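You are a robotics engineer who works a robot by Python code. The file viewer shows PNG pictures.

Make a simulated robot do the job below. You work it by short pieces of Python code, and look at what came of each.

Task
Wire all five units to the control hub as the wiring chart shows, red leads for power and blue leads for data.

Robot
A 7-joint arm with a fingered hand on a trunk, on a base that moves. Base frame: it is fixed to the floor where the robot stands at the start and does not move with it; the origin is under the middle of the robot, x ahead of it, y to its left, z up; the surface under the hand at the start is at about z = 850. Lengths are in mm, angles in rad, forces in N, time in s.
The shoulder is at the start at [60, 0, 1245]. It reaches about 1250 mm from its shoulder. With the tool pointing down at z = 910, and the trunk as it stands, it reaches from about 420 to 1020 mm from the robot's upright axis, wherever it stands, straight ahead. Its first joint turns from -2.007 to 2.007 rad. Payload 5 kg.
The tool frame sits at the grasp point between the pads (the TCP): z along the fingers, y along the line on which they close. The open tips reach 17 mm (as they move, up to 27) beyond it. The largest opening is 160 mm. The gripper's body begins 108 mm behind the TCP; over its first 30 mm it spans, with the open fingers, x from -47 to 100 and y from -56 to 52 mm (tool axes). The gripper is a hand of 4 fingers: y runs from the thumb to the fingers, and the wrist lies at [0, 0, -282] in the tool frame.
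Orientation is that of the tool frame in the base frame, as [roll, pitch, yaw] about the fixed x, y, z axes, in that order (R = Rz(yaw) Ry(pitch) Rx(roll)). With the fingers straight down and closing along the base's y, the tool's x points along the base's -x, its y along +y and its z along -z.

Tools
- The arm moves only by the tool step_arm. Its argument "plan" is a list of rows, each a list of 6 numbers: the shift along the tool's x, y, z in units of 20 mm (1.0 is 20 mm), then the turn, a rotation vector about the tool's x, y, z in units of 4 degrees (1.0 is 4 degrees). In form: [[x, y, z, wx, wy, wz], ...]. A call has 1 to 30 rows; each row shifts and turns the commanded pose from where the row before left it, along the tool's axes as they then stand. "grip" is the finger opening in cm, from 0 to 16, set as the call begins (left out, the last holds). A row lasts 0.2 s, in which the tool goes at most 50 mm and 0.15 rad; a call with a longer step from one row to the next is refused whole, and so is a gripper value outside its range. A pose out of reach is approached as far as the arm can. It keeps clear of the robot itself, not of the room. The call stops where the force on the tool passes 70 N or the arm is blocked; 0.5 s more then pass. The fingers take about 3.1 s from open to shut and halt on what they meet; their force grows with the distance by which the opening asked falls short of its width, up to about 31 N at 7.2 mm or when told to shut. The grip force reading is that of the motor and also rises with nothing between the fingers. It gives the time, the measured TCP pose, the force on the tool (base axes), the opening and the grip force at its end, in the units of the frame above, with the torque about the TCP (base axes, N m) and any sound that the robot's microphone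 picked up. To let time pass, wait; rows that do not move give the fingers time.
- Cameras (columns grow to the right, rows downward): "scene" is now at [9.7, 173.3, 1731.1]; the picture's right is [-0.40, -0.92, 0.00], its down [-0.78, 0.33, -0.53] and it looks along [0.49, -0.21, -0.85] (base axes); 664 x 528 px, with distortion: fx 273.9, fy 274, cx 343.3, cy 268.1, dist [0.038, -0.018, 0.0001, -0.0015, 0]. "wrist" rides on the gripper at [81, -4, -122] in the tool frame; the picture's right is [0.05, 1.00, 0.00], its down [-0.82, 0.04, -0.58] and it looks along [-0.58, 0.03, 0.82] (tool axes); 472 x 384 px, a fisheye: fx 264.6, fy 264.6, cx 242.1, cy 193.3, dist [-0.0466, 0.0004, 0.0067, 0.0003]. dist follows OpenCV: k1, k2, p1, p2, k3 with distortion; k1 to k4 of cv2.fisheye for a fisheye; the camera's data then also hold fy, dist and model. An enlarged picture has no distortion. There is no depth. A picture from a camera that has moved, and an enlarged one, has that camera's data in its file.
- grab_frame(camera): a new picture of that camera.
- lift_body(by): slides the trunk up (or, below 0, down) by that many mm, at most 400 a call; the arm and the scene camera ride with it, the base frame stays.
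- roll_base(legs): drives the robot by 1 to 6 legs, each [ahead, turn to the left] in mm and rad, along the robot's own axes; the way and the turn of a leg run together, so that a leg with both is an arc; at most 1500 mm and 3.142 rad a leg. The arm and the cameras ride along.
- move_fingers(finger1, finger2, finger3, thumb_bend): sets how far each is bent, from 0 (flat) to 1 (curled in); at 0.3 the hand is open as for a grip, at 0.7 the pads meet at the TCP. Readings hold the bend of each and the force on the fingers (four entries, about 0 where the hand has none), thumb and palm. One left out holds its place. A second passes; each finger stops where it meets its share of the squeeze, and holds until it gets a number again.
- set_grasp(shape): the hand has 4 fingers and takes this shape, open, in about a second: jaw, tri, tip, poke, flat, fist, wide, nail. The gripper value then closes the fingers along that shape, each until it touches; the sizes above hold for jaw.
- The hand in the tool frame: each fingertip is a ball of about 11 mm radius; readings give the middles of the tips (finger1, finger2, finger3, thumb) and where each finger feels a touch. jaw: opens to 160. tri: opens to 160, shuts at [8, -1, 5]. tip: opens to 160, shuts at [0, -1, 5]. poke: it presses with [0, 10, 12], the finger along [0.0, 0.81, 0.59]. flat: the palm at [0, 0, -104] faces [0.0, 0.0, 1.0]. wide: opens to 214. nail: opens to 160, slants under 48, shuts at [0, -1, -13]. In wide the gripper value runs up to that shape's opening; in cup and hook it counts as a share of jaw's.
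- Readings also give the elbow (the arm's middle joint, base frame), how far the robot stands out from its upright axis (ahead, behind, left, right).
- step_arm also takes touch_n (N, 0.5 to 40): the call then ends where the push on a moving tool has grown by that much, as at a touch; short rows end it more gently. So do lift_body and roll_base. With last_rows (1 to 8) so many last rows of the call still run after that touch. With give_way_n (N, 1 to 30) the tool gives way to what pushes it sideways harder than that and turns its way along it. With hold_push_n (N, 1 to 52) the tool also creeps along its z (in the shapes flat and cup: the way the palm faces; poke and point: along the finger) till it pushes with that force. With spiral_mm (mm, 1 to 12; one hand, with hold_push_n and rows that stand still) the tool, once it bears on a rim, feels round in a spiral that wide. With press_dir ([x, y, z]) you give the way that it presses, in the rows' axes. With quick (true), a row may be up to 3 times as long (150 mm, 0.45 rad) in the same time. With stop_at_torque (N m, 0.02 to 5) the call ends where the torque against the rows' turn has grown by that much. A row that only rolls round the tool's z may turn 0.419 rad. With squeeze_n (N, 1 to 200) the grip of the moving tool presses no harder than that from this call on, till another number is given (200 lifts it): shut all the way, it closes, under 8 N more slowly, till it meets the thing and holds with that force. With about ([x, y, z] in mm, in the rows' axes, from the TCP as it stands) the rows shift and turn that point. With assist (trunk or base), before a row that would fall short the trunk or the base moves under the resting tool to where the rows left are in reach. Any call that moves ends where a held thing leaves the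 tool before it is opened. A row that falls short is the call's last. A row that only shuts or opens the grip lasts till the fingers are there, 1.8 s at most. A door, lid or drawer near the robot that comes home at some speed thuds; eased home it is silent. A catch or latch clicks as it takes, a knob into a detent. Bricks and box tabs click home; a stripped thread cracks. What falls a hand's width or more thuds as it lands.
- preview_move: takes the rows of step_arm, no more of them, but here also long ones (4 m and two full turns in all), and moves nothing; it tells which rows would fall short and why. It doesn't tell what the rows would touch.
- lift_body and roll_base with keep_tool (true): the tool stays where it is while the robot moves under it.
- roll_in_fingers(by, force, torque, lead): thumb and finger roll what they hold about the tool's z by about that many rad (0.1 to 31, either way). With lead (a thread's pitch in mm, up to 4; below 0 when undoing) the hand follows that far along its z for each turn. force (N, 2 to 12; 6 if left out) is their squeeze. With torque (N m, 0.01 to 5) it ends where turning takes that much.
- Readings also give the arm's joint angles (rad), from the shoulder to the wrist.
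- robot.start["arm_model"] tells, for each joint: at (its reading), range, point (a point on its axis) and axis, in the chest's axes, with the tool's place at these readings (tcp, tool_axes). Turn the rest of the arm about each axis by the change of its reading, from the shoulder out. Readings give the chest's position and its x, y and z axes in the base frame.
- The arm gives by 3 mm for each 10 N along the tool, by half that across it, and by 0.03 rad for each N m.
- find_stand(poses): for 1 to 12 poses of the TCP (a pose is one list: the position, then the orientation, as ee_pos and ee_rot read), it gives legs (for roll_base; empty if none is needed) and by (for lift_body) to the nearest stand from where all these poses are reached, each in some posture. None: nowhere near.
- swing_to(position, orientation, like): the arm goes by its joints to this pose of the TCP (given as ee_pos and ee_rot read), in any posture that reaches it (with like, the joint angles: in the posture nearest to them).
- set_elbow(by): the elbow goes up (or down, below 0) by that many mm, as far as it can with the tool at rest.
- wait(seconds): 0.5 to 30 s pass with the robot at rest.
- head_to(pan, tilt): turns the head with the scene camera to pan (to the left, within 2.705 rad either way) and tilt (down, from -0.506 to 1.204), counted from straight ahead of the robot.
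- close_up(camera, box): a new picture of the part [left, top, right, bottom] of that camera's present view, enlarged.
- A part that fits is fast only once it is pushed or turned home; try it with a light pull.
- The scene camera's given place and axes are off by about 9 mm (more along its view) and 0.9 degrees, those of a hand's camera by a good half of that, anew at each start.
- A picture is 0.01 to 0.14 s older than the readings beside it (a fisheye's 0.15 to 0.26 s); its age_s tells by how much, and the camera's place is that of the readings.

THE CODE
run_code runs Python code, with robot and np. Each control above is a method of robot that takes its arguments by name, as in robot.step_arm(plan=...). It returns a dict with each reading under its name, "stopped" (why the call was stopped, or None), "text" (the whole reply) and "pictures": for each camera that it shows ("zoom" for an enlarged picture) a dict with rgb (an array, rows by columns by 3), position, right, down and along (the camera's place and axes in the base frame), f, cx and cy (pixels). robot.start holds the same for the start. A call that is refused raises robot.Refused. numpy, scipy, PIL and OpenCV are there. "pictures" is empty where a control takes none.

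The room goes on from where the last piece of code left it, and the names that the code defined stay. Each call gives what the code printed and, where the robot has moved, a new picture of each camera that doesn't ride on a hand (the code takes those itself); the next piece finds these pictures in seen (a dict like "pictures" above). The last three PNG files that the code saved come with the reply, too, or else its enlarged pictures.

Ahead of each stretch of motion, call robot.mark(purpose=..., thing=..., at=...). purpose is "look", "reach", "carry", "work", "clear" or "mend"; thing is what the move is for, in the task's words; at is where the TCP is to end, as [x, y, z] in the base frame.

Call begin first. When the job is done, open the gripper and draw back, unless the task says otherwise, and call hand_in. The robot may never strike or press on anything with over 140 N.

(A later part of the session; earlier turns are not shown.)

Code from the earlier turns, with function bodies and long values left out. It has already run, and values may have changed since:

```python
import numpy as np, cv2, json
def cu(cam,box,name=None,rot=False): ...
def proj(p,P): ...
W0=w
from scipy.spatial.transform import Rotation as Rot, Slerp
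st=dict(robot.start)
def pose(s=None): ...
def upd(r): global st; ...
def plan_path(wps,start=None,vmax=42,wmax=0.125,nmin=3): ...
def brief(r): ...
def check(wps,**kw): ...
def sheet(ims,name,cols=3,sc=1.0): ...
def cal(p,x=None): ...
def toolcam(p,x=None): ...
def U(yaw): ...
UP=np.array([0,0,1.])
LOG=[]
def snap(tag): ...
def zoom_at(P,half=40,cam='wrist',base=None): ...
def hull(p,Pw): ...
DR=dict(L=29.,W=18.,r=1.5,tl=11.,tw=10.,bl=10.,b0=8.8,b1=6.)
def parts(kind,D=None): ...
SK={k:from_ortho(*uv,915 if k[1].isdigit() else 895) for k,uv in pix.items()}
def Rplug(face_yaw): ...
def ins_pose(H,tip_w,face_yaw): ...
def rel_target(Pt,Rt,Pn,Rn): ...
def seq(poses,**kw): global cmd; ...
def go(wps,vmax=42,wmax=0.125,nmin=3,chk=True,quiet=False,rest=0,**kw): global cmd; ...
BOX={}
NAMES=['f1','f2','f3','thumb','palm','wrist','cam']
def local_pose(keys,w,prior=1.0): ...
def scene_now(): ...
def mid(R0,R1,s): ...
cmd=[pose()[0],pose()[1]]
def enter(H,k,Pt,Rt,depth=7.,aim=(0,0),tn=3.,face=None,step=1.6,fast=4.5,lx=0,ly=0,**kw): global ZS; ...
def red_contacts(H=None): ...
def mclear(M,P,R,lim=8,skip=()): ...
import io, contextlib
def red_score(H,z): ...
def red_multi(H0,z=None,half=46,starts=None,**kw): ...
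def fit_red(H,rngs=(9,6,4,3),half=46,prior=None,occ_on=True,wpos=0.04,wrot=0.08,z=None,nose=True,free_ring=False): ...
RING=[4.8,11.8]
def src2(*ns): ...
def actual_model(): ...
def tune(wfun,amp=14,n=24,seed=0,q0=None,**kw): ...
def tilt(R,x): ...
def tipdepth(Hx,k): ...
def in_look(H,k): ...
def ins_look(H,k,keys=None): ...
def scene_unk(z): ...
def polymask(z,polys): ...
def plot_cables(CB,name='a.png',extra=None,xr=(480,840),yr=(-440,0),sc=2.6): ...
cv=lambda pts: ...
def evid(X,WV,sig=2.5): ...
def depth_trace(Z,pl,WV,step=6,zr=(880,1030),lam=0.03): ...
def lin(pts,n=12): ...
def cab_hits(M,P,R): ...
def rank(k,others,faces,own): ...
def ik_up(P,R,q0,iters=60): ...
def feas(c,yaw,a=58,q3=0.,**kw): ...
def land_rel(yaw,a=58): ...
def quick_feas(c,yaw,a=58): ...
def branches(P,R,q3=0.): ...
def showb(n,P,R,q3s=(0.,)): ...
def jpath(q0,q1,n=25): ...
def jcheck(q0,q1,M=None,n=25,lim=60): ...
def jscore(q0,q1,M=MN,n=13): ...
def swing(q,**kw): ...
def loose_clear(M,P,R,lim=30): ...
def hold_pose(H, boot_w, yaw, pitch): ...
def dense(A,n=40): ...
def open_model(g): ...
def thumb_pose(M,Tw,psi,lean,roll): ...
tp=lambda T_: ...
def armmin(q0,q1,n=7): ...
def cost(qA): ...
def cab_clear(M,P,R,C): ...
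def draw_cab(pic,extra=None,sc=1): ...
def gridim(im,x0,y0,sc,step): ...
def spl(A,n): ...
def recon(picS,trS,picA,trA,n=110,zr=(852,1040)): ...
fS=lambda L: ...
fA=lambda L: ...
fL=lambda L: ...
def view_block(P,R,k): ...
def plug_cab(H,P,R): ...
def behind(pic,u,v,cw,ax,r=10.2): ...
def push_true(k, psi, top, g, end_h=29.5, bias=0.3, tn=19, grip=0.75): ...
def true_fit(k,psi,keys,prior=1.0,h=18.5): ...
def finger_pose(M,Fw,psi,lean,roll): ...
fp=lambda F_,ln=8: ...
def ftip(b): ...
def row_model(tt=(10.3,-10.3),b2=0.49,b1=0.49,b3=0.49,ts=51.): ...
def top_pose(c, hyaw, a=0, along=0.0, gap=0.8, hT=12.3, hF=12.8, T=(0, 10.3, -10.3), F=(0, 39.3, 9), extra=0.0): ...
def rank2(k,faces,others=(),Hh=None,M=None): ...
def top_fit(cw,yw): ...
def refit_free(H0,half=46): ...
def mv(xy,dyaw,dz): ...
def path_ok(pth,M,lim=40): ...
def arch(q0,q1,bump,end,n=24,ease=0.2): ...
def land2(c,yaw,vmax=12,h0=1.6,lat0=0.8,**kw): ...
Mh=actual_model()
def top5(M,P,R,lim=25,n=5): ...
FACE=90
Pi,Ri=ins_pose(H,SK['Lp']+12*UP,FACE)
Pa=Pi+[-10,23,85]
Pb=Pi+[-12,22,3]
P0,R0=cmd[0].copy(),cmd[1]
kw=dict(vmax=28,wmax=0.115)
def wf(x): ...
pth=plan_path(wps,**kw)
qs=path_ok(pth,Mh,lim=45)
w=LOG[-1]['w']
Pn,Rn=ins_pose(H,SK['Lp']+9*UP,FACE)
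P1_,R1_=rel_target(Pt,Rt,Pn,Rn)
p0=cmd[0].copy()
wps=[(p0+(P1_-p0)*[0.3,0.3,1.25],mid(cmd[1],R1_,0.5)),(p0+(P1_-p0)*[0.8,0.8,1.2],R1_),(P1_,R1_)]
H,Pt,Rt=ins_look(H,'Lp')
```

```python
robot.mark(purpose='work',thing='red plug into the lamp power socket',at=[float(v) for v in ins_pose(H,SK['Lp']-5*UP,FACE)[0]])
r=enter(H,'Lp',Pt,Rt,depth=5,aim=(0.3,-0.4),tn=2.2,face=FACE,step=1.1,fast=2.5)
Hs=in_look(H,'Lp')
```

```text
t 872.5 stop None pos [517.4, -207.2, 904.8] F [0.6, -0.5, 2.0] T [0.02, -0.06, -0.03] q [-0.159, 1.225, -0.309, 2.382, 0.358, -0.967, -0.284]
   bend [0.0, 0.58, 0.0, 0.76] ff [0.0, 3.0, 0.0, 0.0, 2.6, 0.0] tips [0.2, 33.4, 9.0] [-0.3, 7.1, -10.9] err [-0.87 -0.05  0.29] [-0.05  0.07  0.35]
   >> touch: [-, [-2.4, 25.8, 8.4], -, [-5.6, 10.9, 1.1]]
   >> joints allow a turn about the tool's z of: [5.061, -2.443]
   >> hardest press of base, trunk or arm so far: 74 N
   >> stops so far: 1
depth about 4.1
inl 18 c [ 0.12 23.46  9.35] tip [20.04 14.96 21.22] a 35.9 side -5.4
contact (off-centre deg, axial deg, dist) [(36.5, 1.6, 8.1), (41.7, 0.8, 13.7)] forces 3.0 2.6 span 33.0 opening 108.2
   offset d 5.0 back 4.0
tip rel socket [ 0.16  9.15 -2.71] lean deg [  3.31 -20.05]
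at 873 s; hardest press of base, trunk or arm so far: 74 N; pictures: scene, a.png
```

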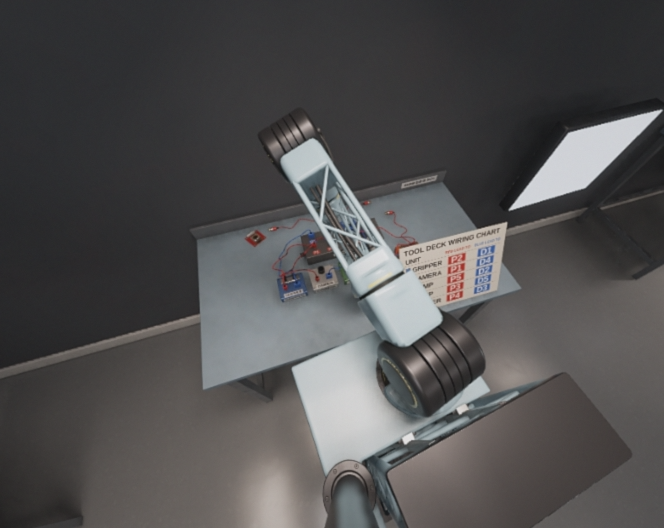

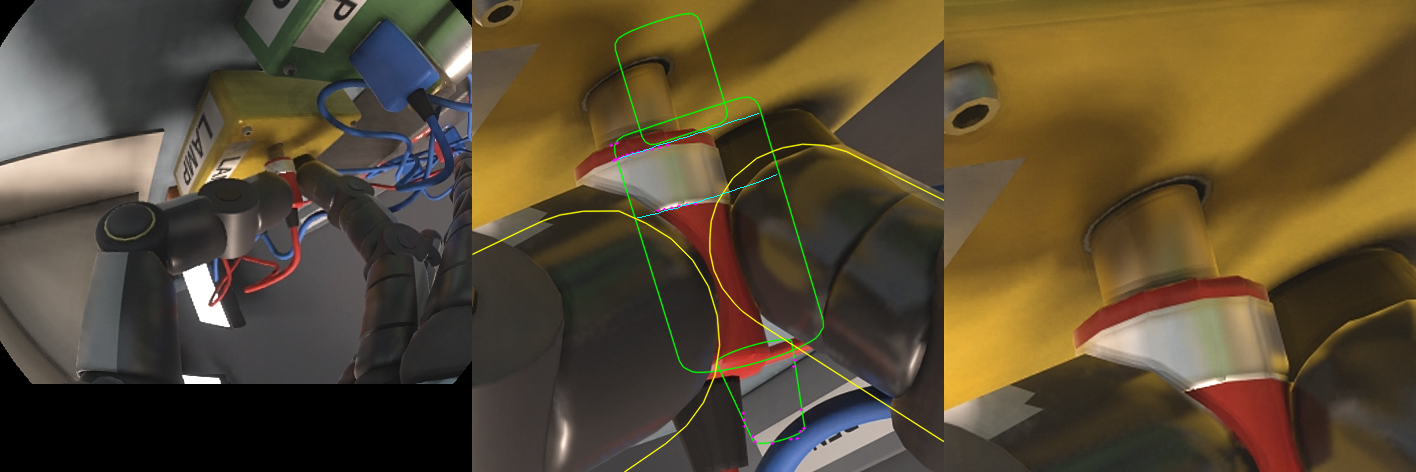

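```python
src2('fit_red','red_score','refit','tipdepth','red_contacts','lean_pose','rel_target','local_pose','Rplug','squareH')
print(H['c'],H['R'],H['tip'])
print({k:st[k] for k in st if k not in('text','pictures')})
w=snap('lp'); 
u,v=proj(toolcam(W0),H['c'])[0]; half=56
z=cu('wrist',[int(u-half),int(v-half),int(u-half)+2*half,int(v-half)+2*half])
s=scene_now()
sheet([w,z,zoom_at(SK['Lp']+15*UP,45,base=cal(w))],'a.png',3)
```

```text
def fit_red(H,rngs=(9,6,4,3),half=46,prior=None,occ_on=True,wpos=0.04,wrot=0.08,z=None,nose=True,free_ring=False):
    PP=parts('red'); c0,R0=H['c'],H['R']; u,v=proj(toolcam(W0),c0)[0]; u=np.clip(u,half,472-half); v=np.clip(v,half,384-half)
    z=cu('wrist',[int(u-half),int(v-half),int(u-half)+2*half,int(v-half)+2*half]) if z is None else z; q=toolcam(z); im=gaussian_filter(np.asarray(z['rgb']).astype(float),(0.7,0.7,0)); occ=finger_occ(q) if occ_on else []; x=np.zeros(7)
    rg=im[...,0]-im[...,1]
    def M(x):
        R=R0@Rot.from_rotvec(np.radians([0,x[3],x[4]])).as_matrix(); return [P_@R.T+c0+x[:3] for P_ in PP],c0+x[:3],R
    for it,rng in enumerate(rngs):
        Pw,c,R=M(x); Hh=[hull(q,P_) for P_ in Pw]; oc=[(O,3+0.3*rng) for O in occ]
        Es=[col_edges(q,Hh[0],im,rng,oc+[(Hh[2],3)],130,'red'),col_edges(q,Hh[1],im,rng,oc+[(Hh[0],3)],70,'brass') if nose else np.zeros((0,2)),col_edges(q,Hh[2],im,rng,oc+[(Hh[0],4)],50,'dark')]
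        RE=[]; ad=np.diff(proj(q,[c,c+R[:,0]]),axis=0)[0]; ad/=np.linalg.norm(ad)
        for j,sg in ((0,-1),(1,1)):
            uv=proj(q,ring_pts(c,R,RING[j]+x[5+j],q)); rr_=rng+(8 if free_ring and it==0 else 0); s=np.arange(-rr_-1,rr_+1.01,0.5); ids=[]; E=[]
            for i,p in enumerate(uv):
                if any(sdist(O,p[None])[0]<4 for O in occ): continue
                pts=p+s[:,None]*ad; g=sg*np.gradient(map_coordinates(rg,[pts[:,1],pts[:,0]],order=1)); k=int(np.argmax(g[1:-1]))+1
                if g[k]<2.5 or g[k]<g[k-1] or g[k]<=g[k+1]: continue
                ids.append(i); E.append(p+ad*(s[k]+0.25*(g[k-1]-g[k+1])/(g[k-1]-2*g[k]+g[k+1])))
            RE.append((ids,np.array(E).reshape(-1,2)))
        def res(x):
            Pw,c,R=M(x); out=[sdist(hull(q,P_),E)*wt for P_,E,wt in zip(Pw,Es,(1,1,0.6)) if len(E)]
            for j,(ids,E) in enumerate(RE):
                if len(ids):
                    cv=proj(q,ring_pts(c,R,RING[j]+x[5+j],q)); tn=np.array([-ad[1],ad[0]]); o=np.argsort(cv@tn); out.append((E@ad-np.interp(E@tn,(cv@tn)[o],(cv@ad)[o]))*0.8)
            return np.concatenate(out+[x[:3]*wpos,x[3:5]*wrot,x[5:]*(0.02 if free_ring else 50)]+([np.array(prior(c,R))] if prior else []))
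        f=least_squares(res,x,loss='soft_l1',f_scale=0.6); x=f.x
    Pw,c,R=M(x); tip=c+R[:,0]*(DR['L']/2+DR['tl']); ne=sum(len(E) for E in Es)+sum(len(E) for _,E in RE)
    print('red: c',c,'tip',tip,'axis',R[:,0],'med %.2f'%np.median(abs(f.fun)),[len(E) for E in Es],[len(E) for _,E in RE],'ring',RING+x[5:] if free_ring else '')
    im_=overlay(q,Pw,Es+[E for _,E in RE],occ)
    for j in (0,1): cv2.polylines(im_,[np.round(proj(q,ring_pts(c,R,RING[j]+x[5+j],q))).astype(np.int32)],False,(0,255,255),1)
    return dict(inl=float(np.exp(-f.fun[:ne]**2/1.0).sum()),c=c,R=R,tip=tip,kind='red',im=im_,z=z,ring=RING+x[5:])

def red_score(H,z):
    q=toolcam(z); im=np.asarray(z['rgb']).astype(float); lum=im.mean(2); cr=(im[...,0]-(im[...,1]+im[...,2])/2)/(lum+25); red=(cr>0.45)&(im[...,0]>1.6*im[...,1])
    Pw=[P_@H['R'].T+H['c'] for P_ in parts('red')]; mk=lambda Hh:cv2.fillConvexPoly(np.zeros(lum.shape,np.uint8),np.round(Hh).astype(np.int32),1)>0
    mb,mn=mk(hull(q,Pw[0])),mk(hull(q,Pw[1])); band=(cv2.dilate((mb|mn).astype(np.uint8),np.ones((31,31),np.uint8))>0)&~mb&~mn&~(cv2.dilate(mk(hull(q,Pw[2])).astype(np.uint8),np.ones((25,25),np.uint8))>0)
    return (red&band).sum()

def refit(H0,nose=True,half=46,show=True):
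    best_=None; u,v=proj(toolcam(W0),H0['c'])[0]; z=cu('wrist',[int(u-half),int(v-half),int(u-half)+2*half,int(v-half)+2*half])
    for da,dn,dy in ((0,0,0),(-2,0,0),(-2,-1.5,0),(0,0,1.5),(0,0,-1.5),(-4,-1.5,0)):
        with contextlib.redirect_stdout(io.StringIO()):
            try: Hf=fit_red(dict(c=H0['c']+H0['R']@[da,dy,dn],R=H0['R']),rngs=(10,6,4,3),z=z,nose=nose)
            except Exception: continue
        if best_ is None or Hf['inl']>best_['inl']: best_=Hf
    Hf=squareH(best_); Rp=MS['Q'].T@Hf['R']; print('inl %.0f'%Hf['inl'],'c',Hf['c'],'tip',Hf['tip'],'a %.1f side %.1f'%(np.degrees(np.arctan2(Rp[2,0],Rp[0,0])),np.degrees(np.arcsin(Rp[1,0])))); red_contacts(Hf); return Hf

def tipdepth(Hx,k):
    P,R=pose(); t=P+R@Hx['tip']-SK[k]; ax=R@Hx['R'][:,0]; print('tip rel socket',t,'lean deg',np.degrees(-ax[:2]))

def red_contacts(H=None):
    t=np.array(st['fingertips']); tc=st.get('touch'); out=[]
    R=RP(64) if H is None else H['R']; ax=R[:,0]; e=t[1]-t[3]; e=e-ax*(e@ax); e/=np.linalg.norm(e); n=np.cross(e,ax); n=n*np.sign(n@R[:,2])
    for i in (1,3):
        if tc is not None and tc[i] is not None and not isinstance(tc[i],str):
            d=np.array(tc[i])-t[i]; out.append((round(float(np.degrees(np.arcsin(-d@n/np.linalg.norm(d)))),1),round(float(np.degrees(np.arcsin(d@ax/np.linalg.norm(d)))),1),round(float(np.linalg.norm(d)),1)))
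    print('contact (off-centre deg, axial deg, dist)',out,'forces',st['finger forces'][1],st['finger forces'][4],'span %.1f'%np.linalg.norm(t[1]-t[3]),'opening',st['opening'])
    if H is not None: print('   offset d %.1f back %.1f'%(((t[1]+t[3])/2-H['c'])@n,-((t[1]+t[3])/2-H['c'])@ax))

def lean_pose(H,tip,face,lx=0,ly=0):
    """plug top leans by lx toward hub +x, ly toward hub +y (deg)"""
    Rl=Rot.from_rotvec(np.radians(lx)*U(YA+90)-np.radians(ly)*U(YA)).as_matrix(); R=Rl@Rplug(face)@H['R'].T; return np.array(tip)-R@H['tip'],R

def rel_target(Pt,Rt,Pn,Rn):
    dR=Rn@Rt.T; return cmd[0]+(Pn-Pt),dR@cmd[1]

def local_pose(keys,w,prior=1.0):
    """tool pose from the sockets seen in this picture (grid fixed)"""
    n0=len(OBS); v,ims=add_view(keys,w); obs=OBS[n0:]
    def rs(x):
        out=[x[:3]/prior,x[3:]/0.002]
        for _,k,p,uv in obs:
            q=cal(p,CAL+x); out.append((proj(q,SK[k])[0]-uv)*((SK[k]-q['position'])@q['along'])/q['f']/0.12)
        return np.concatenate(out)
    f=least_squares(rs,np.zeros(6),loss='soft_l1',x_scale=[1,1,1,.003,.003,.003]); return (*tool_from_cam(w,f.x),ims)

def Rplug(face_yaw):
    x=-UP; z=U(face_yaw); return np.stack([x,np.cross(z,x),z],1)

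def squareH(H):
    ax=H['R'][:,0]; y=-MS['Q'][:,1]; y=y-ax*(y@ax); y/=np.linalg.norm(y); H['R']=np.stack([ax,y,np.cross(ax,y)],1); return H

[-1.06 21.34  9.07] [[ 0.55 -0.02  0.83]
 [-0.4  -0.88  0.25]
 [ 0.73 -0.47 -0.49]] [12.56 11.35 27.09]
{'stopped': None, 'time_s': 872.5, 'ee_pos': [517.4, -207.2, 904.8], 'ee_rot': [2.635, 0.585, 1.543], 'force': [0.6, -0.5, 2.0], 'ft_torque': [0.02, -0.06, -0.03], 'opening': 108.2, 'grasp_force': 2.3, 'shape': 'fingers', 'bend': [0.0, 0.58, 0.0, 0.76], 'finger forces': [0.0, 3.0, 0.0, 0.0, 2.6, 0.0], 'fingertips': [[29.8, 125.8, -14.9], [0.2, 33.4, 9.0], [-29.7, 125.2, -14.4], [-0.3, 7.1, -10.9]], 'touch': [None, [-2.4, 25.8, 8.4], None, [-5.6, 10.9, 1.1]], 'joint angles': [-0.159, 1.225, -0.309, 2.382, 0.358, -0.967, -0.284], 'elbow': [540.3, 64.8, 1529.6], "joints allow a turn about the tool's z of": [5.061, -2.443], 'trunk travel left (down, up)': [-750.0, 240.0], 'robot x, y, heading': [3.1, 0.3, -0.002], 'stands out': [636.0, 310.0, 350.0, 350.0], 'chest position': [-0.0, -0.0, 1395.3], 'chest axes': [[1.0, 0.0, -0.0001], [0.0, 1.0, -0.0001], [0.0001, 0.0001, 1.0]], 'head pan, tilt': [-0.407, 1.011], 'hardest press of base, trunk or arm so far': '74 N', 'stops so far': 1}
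at 873 s; hardest press of base, trunk or arm so far: 74 N; pictures: a.png
```

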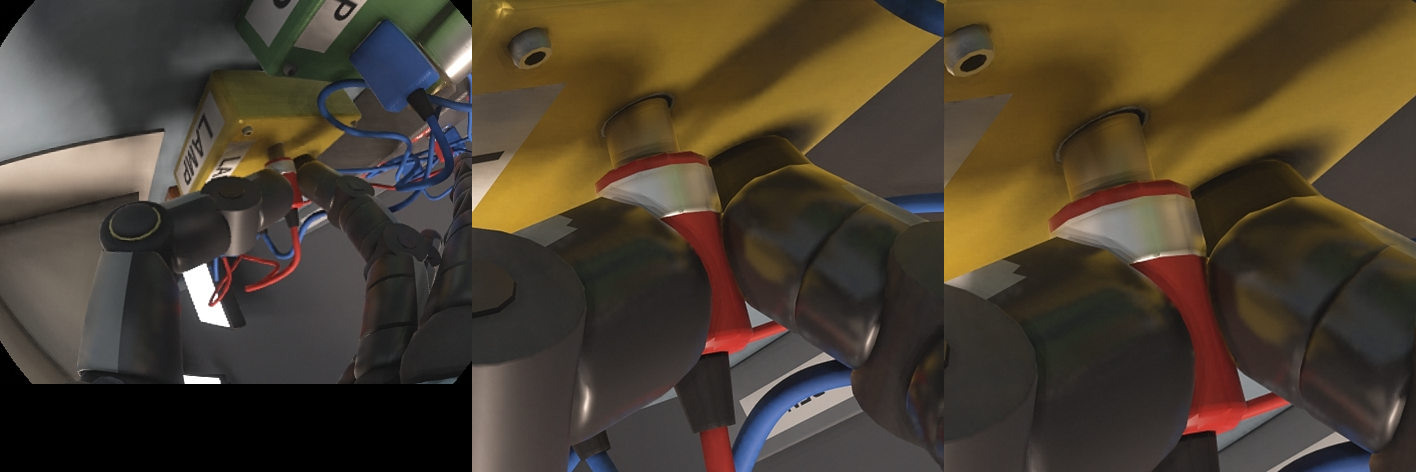

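```python
P,R=pose()
with contextlib.redirect_stdout(io.StringIO()):
    Pt,Rt,ims=local_pose(['Lp'],w,prior=0.5)
print('true-read',Pt-P)
half=46; u,v=proj(toolcam(W0),H['c'])[0]; z=cu('wrist',[int(u-half),int(v-half),int(u-half)+2*half,int(v-half)+2*half])
res=[]
for lx in (-12,-6,0,6,12):
  for ly in (-20,-12,-5,2,8):
    for dep in (1.0,3.0):
        Rl=Rot.from_rotvec(np.radians(lx)*U(90)-np.radians(ly)*U(0)).as_matrix()@Rplug(90)
        tipw=SK['Lp']+Rl[:,0]*dep
        cw=tipw-Rl[:,0]*(DR['L']/2+DR['tl'])
        H0_=dict(c=R.T@(cw-P),R=R.T@Rl)
        with contextlib.redirect_stdout(io.StringIO()):
            try: Hf=fit_red(H0_,rngs=(12,7,4,3),z=z,nose=False)
            except Exception as e: continue
        res.append((Hf['inl']-red_score(Hf,z)/12,lx,ly,dep,Hf))
res.sort(key=lambda r:-r[0])
for r_ in res[:8]:
    Hf=r_[4]; ax=R@Hf['R'][:,0]; print(round(r_[0]),r_[1:4],'c',Hf['c'].round(1),'tip-SK',(P+R@Hf['tip']-SK['Lp']).round(1),'lean',np.degrees(-ax[:2]).round(1))
sheet([res[0][4]['im'],res[1][4]['im'],res[3][4]['im']],'a.png',3)
print(DR,RING)
```

```text
true-read [-1.84  0.56  0.58]
51 (-12, -12, 1.0) c [-4.  18.5  8.8] tip-SK [ 0.2 -0.  -3.1] lean [-7.7 -8.9]
51 (-12, -5, 1.0) c [-4.  18.5  8.8] tip-SK [ 0.2 -0.  -3.1] lean [-7.7 -8.9]
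51 (-12, -5, 3.0) c [-4.  18.5  8.8] tip-SK [ 0.2 -0.  -3.1] lean [-7.7 -8.9]
51 (0, -20, 1.0) c [-3.9 18.5  8.8] tip-SK [ 0.2  0.  -3.1] lean [-7.7 -8.9]
51 (-6, -12, 1.0) c [-4.  18.5  8.8] tip-SK [ 0.2 -0.  -3.1] lean [-7.7 -8.9]
50 (-12, -12, 3.0) c [-4.  18.5  8.8] tip-SK [ 0.2 -0.  -3.1] lean [-7.8 -8.8]
50 (0, -20, 3.0) c [-3.9 18.5  8.8] tip-SK [ 0.2  0.  -3.1] lean [-7.7 -8.8]
49 (-6, -12, 3.0) c [-4.  18.5  8.8] tip-SK [ 0.2 -0.  -3.1] lean [-7.8 -8.8]
{'L': 28.0, 'W': 16.75, 'r': 1.5, 'tl': 10.7, 'tw': 9.8, 'bl': 10.0, 'b0': 8.8, 'b1': 6.0} [4.8, 11.8]
at 873 s; hardest press of base, trunk or arm so far: 74 N; pictures: a.png
```

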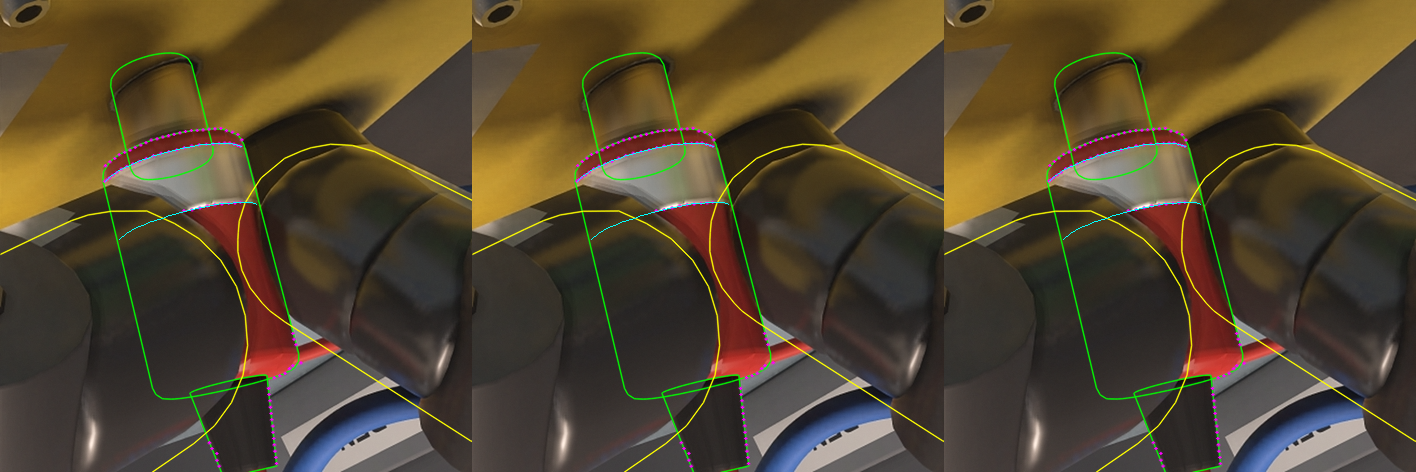

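```python
Hf=res[0][4]
zz=cu('wrist',[int(u-40),int(v-50),int(u+40),int(v+50)])
q=toolcam(zz); im=np.clip((np.asarray(zz['rgb']).astype(float)/255)**0.7*300,0,255).astype(np.uint8).copy(); print(im.shape)
im2=im.copy()
# socket axis and ring by the true pose
def tl(p): return (np.atleast_2d(p)-Pt)@Rt
ring=np.array([SK['Lp']+5.3*U(a) for a in range(0,361,10)])
cv2.polylines(im2,[np.round(proj(q,tl(ring))).astype(np.int32)],False,(0,255,255),1)
cv2.polylines(im2,[np.round(proj(q,tl(np.array([SK['Lp'],SK['Lp']+55*UP])))).astype(np.int32)],False,(0,255,255),1)
cv2.polylines(im2,[np.round(proj(q,np.array([Hf['tip'],Hf['tip']-55*Hf['R'][:,0]]))).astype(np.int32)],False,(0,255,0),1)
for P_ in parts('red'): cv2.polylines(im2,[np.round(hull(q,P_@Hf['R'].T+Hf['c'])).astype(np.int32)],True,(0,255,0),1)
from PIL import Image
Image.fromarray(np.hstack([cv2.resize(im,None,fx=1.6,fy=1.6),cv2.resize(im2,None,fx=1.6,fy=1.6)])).save('a.png')
t=np.array(st['fingertips']); ax=Hf['R'][:,0]
for i in (1,3):
    d=t[i]-Hf['c']; a_=d@ax; pr=d-a_*ax; print(i,'along',a_.round(1),'dist',np.linalg.norm(pr).round(1),'dir world',(R@pr/np.linalg.norm(pr)).round(2),'tip world-SK',(Pt+Rt@t[i]-SK['Lp']).round(1))
print('cam',(np.array(cal(w)['position'])-SK['Lp']).round(0))
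sheet([zoom_at(SK['Lp']+25*UP,70,cam='scene') if 0 else s],'b.png',1)
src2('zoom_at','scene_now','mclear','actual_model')
```

```text
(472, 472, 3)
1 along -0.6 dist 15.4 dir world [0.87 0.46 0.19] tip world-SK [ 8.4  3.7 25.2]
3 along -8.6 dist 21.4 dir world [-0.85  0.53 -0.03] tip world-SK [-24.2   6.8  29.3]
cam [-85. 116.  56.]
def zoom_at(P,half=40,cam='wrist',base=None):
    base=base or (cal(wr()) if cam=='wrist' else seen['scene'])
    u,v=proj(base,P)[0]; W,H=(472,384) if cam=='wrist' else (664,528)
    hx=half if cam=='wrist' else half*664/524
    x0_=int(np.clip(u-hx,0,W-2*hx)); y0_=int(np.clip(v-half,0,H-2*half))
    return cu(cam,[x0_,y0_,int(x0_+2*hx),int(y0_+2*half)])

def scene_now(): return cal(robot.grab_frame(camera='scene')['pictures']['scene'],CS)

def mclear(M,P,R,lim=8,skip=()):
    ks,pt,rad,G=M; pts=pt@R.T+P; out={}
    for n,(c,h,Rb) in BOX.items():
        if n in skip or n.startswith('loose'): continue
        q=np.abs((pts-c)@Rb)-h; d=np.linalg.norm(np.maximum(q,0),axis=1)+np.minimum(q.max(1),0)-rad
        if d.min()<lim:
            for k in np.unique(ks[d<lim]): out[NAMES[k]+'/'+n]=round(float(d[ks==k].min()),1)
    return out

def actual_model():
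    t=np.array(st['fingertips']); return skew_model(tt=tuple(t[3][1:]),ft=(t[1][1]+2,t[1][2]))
at 873 s; hardest press of base, trunk or arm so far: 74 N; pictures: a.png, b.png
```

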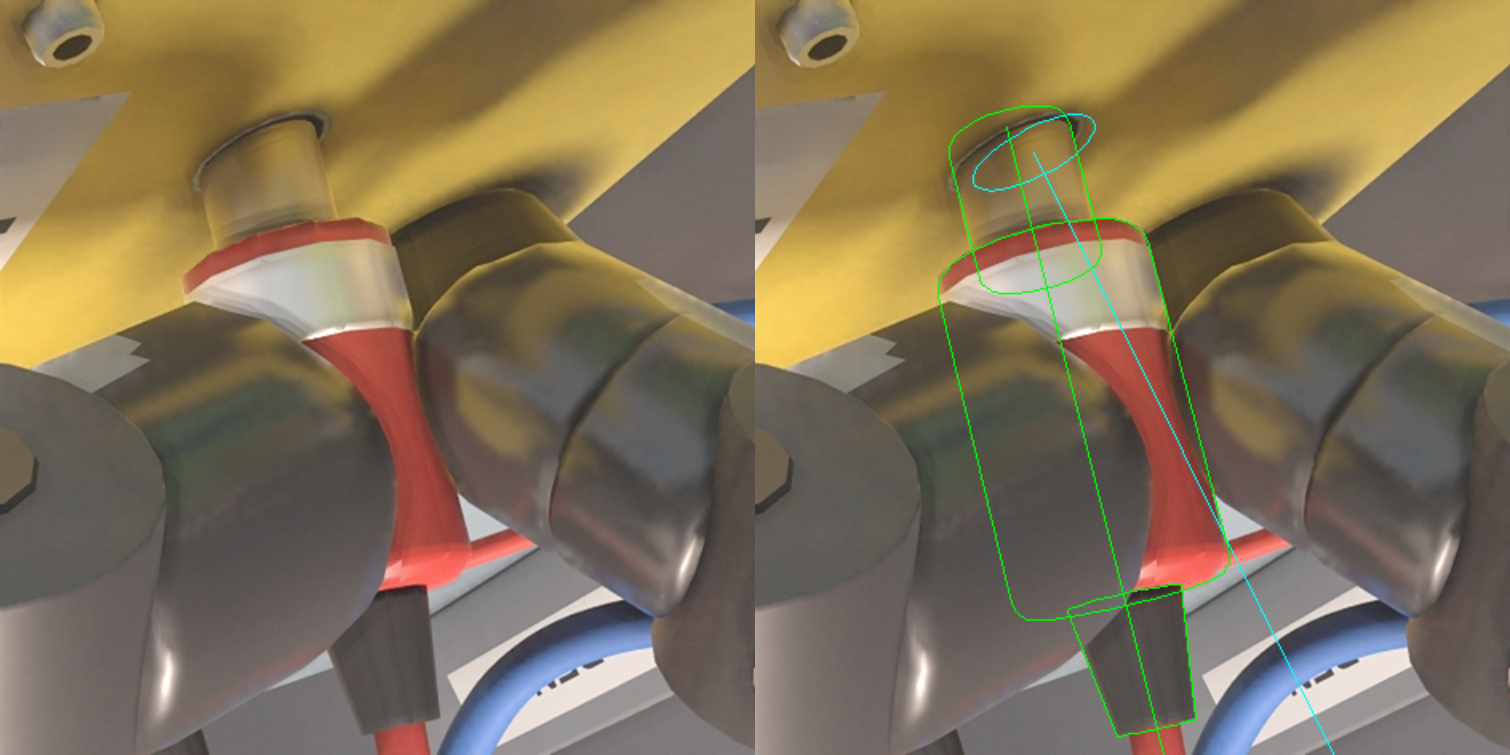

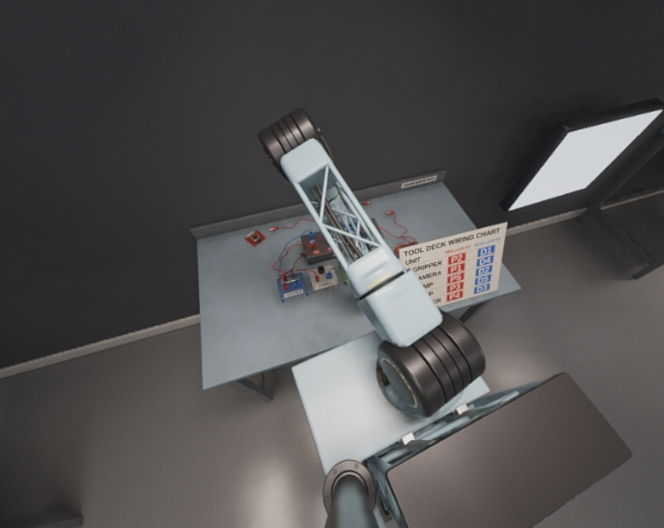

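```python
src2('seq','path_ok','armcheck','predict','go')
P,R=pose(); Hq=dict(Hf); ax=R@Hq['R'][:,0]; piv=P+R@Hq['tip']-ax*1.0
rv=np.cross(ax,-UP); ang=np.arcsin(np.linalg.norm(rv)); rv/=np.linalg.norm(rv); print('angle',np.degrees(ang),rv,'cmd-read',cmd[0]-P)
M_=actual_model(); wps=[]
for s_,dz in ((0.25,0),(0.5,0.3),(0.75,0.8),(1.0,1.6),(1.0,2.7),(1.0,3.8)):
    dR=Rot.from_rotvec(rv*ang*s_).as_matrix(); Pn=piv+dR@(cmd[0]-piv)-UP*dz; Rn=dR@cmd[1]; wps.append((Pn,Rn)); print(s_,Pn.round(1),mclear(M_,Pn,Rn,lim=30))
print(mclear(M_,P,R,lim=30))
```

```text
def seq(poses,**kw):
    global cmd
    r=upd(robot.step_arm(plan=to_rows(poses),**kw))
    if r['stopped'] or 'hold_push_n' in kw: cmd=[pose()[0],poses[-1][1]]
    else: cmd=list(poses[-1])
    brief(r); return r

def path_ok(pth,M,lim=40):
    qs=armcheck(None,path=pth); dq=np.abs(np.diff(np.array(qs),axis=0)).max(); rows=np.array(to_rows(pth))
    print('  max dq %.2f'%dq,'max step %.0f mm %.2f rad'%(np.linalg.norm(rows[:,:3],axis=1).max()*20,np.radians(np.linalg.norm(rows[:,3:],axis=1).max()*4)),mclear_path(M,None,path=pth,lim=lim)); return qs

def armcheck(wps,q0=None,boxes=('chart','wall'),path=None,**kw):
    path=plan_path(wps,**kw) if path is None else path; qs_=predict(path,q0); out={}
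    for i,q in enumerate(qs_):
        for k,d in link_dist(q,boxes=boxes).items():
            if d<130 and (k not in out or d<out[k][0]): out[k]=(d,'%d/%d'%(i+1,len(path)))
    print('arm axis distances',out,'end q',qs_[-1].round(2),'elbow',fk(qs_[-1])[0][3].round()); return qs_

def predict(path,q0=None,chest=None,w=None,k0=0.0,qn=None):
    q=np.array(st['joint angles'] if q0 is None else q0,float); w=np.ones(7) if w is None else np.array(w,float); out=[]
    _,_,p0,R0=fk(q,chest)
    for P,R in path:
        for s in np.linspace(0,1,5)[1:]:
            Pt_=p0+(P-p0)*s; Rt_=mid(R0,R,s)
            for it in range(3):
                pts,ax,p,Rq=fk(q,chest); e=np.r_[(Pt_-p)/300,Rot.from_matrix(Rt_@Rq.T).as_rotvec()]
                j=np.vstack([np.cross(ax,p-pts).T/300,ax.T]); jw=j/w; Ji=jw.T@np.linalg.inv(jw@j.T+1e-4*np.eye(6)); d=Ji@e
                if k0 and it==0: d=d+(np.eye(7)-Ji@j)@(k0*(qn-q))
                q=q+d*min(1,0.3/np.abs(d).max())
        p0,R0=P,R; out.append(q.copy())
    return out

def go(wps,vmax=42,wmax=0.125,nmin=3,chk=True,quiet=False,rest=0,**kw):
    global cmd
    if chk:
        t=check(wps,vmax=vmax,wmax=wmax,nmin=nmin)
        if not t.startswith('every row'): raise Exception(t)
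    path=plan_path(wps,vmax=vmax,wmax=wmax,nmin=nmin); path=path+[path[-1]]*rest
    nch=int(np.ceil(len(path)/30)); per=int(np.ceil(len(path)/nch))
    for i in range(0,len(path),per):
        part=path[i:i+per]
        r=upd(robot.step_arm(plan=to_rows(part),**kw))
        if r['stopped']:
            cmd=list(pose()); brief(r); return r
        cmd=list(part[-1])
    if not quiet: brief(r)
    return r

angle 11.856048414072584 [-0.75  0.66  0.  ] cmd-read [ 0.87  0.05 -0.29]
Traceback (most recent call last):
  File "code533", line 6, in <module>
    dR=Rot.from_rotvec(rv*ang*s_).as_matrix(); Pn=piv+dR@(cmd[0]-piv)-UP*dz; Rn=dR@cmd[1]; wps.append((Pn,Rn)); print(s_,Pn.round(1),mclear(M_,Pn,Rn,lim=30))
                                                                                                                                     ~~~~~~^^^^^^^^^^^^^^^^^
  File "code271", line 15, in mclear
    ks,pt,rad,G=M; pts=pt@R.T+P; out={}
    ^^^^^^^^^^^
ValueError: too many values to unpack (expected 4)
at 873 s; hardest press of base, trunk or arm so far: 74 N; pictures: none, as the robot has not moved
```

```python
print(type(M_),list(M_.keys()) if isinstance(M_,dict) else len(M_))
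M_=M_['M'] if isinstance(M_,dict) else M_
wps=[]
for s_,dz in ((0.25,0),(0.5,0.3),(0.75,0.8),(1.0,1.6),(1.0,2.7),(1.0,3.8)):
    dR=Rot.from_rotvec(rv*ang*s_).as_matrix(); Pn=piv+dR@(cmd[0]-piv)-UP*dz; Rn=dR@cmd[1]; wps.append((Pn,Rn)); print(s_,Pn.round(1),mclear(M_,Pn,Rn,lim=30))
print(mclear(M_,P,R,lim=30)); qs=path_ok(wps,M_); print(np.array(qs).round(2))
```

```text
<class 'dict'> ['ks', 'pt', 'rad', 'Q', 'G', 'T', 'F', 'beta']
Traceback (most recent call last):
  File "code534", line 2, in <module>
    M_=M_['M'] if isinstance(M_,dict) else M_
       ~~^^^^^
KeyError: 'M'
at 873 s; hardest press of base, trunk or arm so far: 74 N; pictures: none, as the robot has not moved
```

```python
def mt(m): return (m['ks'],m['pt'],m['rad'],m['G']) if isinstance(m,dict) else m
M_=mt(actual_model())
wps=[]
for s_,dz in ((0.25,0),(0.5,0.3),(0.75,0.8),(1.0,1.6),(1.0,2.7),(1.0,3.8)):
    dR=Rot.from_rotvec(rv*ang*s_).as_matrix(); Pn=piv+dR@(cmd[0]-piv)-UP*dz; Rn=dR@cmd[1]; wps.append((Pn,Rn)); print(s_,Pn.round(1),mclear(M_,Pn,Rn,lim=30))
print(mclear(M_,P,R,lim=30)); qs=path_ok(wps,M_); print(np.array(qs).round(2))
print({k:(v[0].round(0),v[1].round(0)) for k,v in BOX.items() if 'bulb' in k or 'lamp' in k.lower()})
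```

```text
0.25 [ 518.9 -206.4  905.3] {'f1/motor': 22.8, 'f2/unitL': 10.6, 'thumb/unitL': 15.1, 'f2/bulb': 6.9, 'f1/bootUd': 22.3}
0.5 [ 519.7 -205.6  905.7] {'f1/motor': 18.0, 'f2/unitL': 9.6, 'thumb/unitL': 14.8, 'f2/bulb': 7.2, 'f1/plugUd': 29.8, 'f1/bootUd': 18.8}
0.75 [ 520.4 -204.7  905.8] {'f1/hub': 25.5, 'f1/motor': 13.1, 'f2/unitL': 8.3, 'thumb/unitL': 14.3, 'f2/bulb': 7.6, 'f1/plugUd': 25.9, 'f1/bootUd': 15.3}
1.0 [ 521.1 -203.9  905.6] {'f1/hub': 21.0, 'f1/motor': 7.8, 'f2/motor': 29.7, 'f2/unitL': 6.8, 'thumb/unitL': 13.4, 'f2/bulb': 8.0, 'f1/plugUd': 21.7, 'f1/bootUd': 11.9, 'f2/bootUd': 29.2}
1.0 [ 521.1 -203.9  904.5] {'f1/hub': 20.5, 'f1/motor': 6.7, 'f2/motor': 29.1, 'f2/unitL': 5.7, 'thumb/unitL': 12.3, 'f2/bulb': 8.0, 'f1/plugUd': 20.6, 'f2/plugUd': 29.8, 'f1/bootUd': 11.0, 'f2/bootUd': 28.5}
1.0 [ 521.1 -203.9  903.4] {'f1/hub': 20.0, 'f1/motor': 5.6, 'f2/motor': 28.4, 'f2/unitL': 4.6, 'thumb/unitL': 11.2, 'f2/bulb': 8.0, 'f1/plugUd': 19.6, 'f2/plugUd': 29.1, 'f1/bootUd': 10.1, 'f2/bootUd': 27.7}
{'f1/motor': 26.9, 'f2/unitL': 11.5, 'thumb/unitL': 15.3, 'f2/bulb': 7.6, 'palm/chart': 28.0, 'thumb/plugLd': 30.0, 'f1/bootUd': 25.8}
arm axis distances {'wdrum/chart': (120, '1/6')} end q [-0.34  1.25 -0.37  2.32  0.61 -0.76 -0.46] elbow [ 524.  146. 1514.]
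Traceback (most recent call last):
  File "code535", line 6, in <module>
    print(mclear(M_,P,R,lim=30)); qs=path_ok(wps,M_); print(np.array(qs).round(2))
                                     ~~~~~~~^^^^^^^^
  File "code511", line 10, in path_ok
    print('  max dq %.2f'%dq,'max step %.0f mm %.2f rad'%(np.linalg.norm(rows[:,:3],axis=1).max()*20,np.radians(np.linalg.norm(rows[:,3:],axis=1).max()*4)),mclear_path(M,None,path=pth,lim=lim)); return qs
                                                                                                                                                            ~~~~~~~~~~~^^^^^^^^^^^^^^^^^^^^^^^^^
  File "code278", line 9, in mclear_path
    for k,m in mclear(MT(M),p,R,lim,skip).items():
                      ~~^^^
  File "code278", line 5, in MT
    def MT(M): return M['ks'],M['pt'],M['rad'],M['G']
                      ~^^^^^^
TypeError: tuple indices must be integers or slices, not str
at 873 s; hardest press of base, trunk or arm so far: 74 N; pictures: none, as the robot has not moved
```

```python
robot.mark(purpose='mend',thing='red lead, lamp plug canted in the lamp power socket',at=[521,-204,904])
wps=[]
for s_,dz in ((0.22,0),(0.45,0.2),(0.68,0.6),(0.88,1.2),(0.9,2.0)):
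    dR=Rot.from_rotvec(rv*ang*s_).as_matrix(); wps.append((piv+dR@(cmd[0]-piv)-UP*dz,dR@cmd[1]))
r=seq(wps,touch_n=4.0)
print(st['bend'],st['finger forces'],st['fingertips'])
w=snap('x'); z=cu('wrist',[int(u-46),int(v-46),int(u+46),int(v+46)])
Hs=red_multi(Hq,z=z,nose=False); tipdepth(Hs,'Lp'); red_contacts(Hs)
sheet([w,Hs['im'],np.clip((np.asarray(z['rgb']).astype(float)/255)**0.7*300,0,255)],'a.png',3)
```

```text
t 874.5 stop None pos [519.7, -204.3, 905.6] F [0.4, -0.2, 2.9] T [-0.01, -0.04, -0.01] q [-0.305, 1.239, -0.356, 2.334, 0.576, -0.792, -0.452]
   bend [0.0, 0.58, 0.0, 0.8] ff [0.1, 2.8, 0.1, 0.1, 2.4, 0.1] tips [0.2, 33.4, 9.0] [-0.4, 7.1, -8.3] err [-1.13 -0.09  0.6 ] [0.11 0.13 0.14]
   >> touch: [-, [-3.1, 26.2, 8.5], -, [-7.0, 11.2, 6.2]]
   >> joints allow a turn about the tool's z of: [5.061, -2.793]
   >> hardest press of base, trunk or arm so far: 74 N
   >> stops so far: 1
[0.0, 0.58, 0.0, 0.8] [0.1, 2.8, 0.1, 0.1, 2.4, 0.1] [[29.8, 125.8, -14.9], [0.2, 33.4, 9.0], [-29.7, 125.2, -14.4], [-0.4, 7.1, -8.3]]
red: c [-6.19 18.5   9.53] tip [11.29 12.88 26.05] scores [33, 32, 32, 31, 31, 2, 1, -3, -10] tips of next [[11.3, 12.9, 26.2], [11.3, 12.8, 26.2]]
tip rel socket [ 0.07 -1.16 -3.97] lean deg [-0.59 -3.8 ]
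contact (off-centre deg, axial deg, dist) [(36.8, -7.5, 7.9), (45.9, 14.4, 16.5)] forces 2.8 2.4 span 31.5 opening 107.8
   offset d 10.5 back 2.2
at 875 s; hardest press of base, trunk or arm so far: 74 N; pictures: scene, a.png
```

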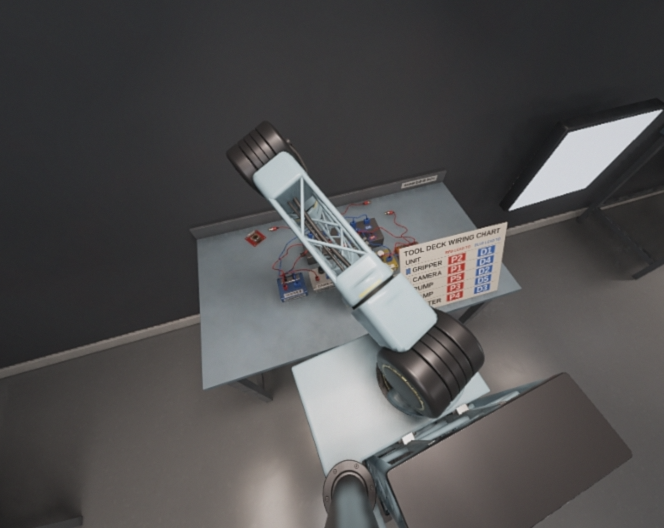

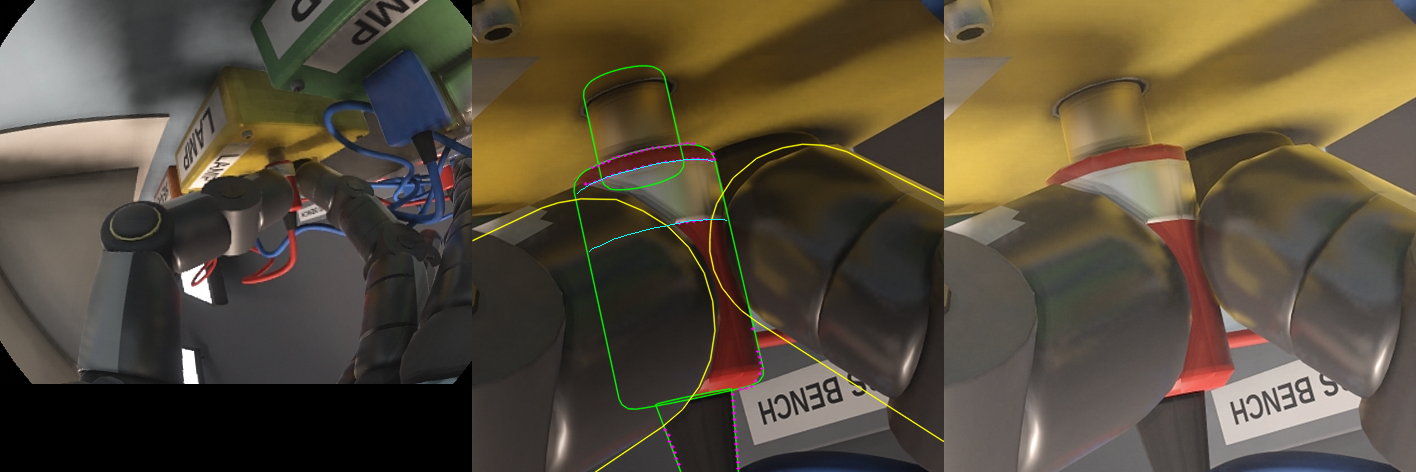

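```python
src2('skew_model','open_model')
print({k:(np.round(v[0],0).tolist(),np.round(v[1],0).tolist()) for k,v in BOX.items()})
print(NAMES)
P,R=pose(); print(R.round(2)); ax=Hs['R'][:,0]; top=Hs['c']-14*ax
# finger tip track from the logged readings
trk={0.0:(125.5,-14.6),0.3:(91,6),0.58:(33.4,9.0),0.7:(11,6)}
for y_,z_ in ((45,10),(39,9.6),(33.4,9.0),(30,8.7),(27,8.3),(24,8.0)):
    t3=np.array([-30,y_,z_]); d=t3-top; a_=d@ax; pr=d-a_*ax; rr=np.linalg.norm(pr); print(y_,'above top %.1f'%-a_,'radial %.1f'%rr,'to rim %.1f'%np.hypot(rr-7.6,-a_+0.8),'dir',(R@pr/rr).round(2),'world-SK',(P+R@t3-SK['Lp']).round(0))
```

```text
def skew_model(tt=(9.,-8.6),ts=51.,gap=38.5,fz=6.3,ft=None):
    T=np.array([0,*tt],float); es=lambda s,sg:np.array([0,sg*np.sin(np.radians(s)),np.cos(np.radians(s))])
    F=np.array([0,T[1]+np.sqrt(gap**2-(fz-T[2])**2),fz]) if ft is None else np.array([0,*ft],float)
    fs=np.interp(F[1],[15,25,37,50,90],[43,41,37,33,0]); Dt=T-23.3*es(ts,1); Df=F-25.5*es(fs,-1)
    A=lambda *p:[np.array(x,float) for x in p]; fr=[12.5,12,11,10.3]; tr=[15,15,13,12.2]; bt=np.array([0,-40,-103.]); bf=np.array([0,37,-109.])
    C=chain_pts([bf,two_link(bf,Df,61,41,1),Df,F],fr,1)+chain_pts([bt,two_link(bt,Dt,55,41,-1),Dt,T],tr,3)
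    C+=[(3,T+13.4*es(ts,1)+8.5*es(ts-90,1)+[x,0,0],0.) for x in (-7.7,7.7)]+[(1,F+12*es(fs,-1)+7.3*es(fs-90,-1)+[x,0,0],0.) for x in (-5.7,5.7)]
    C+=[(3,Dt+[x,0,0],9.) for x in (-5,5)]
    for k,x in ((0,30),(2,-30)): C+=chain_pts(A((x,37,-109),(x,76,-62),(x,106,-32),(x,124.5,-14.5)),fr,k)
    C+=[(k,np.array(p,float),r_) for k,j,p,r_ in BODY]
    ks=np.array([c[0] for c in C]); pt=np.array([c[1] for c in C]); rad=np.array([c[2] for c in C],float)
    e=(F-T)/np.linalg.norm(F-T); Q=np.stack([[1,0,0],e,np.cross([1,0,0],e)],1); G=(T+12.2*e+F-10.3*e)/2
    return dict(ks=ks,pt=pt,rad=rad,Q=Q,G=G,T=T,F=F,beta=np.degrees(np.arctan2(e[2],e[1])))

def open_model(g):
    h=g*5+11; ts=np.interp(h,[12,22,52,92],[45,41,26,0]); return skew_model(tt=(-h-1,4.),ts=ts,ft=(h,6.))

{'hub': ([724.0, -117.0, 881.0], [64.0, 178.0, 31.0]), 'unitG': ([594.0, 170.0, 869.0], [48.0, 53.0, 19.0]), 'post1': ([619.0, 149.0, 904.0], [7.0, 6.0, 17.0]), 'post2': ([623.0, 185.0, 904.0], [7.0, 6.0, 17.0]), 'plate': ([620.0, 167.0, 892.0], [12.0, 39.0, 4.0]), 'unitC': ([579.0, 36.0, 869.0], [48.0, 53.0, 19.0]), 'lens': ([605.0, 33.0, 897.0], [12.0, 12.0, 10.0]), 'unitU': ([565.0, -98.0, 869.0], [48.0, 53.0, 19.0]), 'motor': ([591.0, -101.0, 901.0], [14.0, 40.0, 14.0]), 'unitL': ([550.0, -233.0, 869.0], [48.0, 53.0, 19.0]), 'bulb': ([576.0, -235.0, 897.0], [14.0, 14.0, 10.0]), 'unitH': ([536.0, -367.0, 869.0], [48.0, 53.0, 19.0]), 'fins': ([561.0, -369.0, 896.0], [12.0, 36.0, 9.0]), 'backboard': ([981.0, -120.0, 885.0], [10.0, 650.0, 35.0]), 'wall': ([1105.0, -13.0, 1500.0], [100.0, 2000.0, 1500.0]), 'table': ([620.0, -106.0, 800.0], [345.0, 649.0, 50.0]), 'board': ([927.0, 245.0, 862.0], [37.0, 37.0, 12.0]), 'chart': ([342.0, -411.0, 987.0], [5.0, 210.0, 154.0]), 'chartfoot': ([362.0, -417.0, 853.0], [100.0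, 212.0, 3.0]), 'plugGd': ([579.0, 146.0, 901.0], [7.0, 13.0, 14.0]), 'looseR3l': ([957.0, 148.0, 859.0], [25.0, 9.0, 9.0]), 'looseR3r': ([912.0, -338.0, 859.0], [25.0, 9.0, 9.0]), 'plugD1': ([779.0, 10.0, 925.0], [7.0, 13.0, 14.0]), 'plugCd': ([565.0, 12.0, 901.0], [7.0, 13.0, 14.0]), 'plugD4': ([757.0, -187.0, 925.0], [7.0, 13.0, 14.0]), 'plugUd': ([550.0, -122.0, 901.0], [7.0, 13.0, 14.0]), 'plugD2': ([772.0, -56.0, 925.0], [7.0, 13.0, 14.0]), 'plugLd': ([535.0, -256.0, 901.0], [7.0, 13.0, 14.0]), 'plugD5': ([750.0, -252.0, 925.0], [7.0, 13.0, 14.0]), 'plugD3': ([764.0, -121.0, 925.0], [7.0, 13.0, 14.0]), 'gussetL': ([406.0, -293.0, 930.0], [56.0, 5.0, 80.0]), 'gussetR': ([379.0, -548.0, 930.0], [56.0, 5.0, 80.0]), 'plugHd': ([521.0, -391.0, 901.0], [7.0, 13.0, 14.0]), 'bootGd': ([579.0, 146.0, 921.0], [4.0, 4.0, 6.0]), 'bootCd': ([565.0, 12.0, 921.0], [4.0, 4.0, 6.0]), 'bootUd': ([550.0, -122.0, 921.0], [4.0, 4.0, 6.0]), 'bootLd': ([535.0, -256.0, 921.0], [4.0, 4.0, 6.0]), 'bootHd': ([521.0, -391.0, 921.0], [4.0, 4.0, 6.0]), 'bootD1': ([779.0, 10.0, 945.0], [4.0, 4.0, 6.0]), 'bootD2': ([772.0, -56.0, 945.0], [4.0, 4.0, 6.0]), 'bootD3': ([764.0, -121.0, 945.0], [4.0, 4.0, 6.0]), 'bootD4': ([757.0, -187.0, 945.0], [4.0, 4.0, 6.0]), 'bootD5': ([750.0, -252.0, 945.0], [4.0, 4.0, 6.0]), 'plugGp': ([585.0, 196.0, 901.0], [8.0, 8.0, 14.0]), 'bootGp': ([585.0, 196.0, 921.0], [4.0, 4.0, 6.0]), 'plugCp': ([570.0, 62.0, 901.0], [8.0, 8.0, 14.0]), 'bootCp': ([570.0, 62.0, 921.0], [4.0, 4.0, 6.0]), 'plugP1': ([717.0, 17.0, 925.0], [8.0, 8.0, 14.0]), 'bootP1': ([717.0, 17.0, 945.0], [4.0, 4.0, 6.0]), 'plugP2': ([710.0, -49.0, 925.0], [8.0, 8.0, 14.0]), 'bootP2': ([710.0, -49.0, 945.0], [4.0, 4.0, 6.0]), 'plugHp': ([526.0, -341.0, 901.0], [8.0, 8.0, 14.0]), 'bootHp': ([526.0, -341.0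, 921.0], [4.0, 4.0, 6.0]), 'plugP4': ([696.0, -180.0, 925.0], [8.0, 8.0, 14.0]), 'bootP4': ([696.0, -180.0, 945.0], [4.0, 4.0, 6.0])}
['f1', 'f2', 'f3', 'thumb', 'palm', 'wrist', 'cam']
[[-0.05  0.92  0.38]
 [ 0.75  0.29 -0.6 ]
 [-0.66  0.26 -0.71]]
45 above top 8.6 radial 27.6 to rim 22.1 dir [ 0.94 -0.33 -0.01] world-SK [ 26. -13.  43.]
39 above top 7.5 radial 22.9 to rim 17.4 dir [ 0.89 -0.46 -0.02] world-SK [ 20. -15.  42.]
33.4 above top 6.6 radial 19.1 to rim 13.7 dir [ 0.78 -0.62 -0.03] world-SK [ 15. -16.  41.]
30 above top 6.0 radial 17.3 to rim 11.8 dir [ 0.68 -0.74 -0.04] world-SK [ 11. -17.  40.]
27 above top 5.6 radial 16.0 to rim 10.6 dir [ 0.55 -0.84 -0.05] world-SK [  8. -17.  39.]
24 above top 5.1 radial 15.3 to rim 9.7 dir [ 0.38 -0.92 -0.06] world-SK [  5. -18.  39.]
at 875 s; hardest press of base, trunk or arm so far: 74 N; pictures: none, as the robot has not moved
```

```python
robot.mark(purpose='mend',thing='red lead, back the lamp plug with a third finger',at=pose()[0].round().tolist())
r=upd(robot.move_fingers(finger3=0.58)); brief(r); print(st['bend'],st['finger forces'],st['fingertips'])
w=snap('x'); z=cu('wrist',[int(u-46),int(v-46),int(u+46),int(v+46)])
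sheet([w,np.clip((np.asarray(z['rgb']).astype(float)/255)**0.7*300,0,255)],'a.png',2)
```

```text
t 875.9 stop None pos [519.6, -204.4, 905.3] F [0.27, 0.1, 2.06] T [-0.02, -0.05, 0.03] q [-0.305, 1.239, -0.356, 2.334, 0.574, -0.792, -0.45]
   bend [0.0, 0.58, 0.33, 0.8] ff [0.1, 2.8, 0.1, 0.0, 2.2, 0.1] tips [0.2, 33.4, 9.0] [-0.4, 7.1, -8.3] err [-1.23 -0.19  0.3 ] [0.12 0.09 0.24]
   >> touch: [-, [-2.4, 25.8, 9.1], -, [-6.6, 10.4, 6.0]]
   >> hardest press of base, trunk or arm so far: 74 N
   >> stops so far: 1
[0.0, 0.58, 0.33, 0.8] [0.1, 2.8, 0.1, 0.0, 2.2, 0.1] [[29.8, 125.8, -14.9], [0.2, 33.4, 9.0], [-30.6, 82.9, 12.0], [-0.4, 7.1, -8.3]]
at 876 s; hardest press of base, trunk or arm so far: 74 N; pictures: scene, a.png
```

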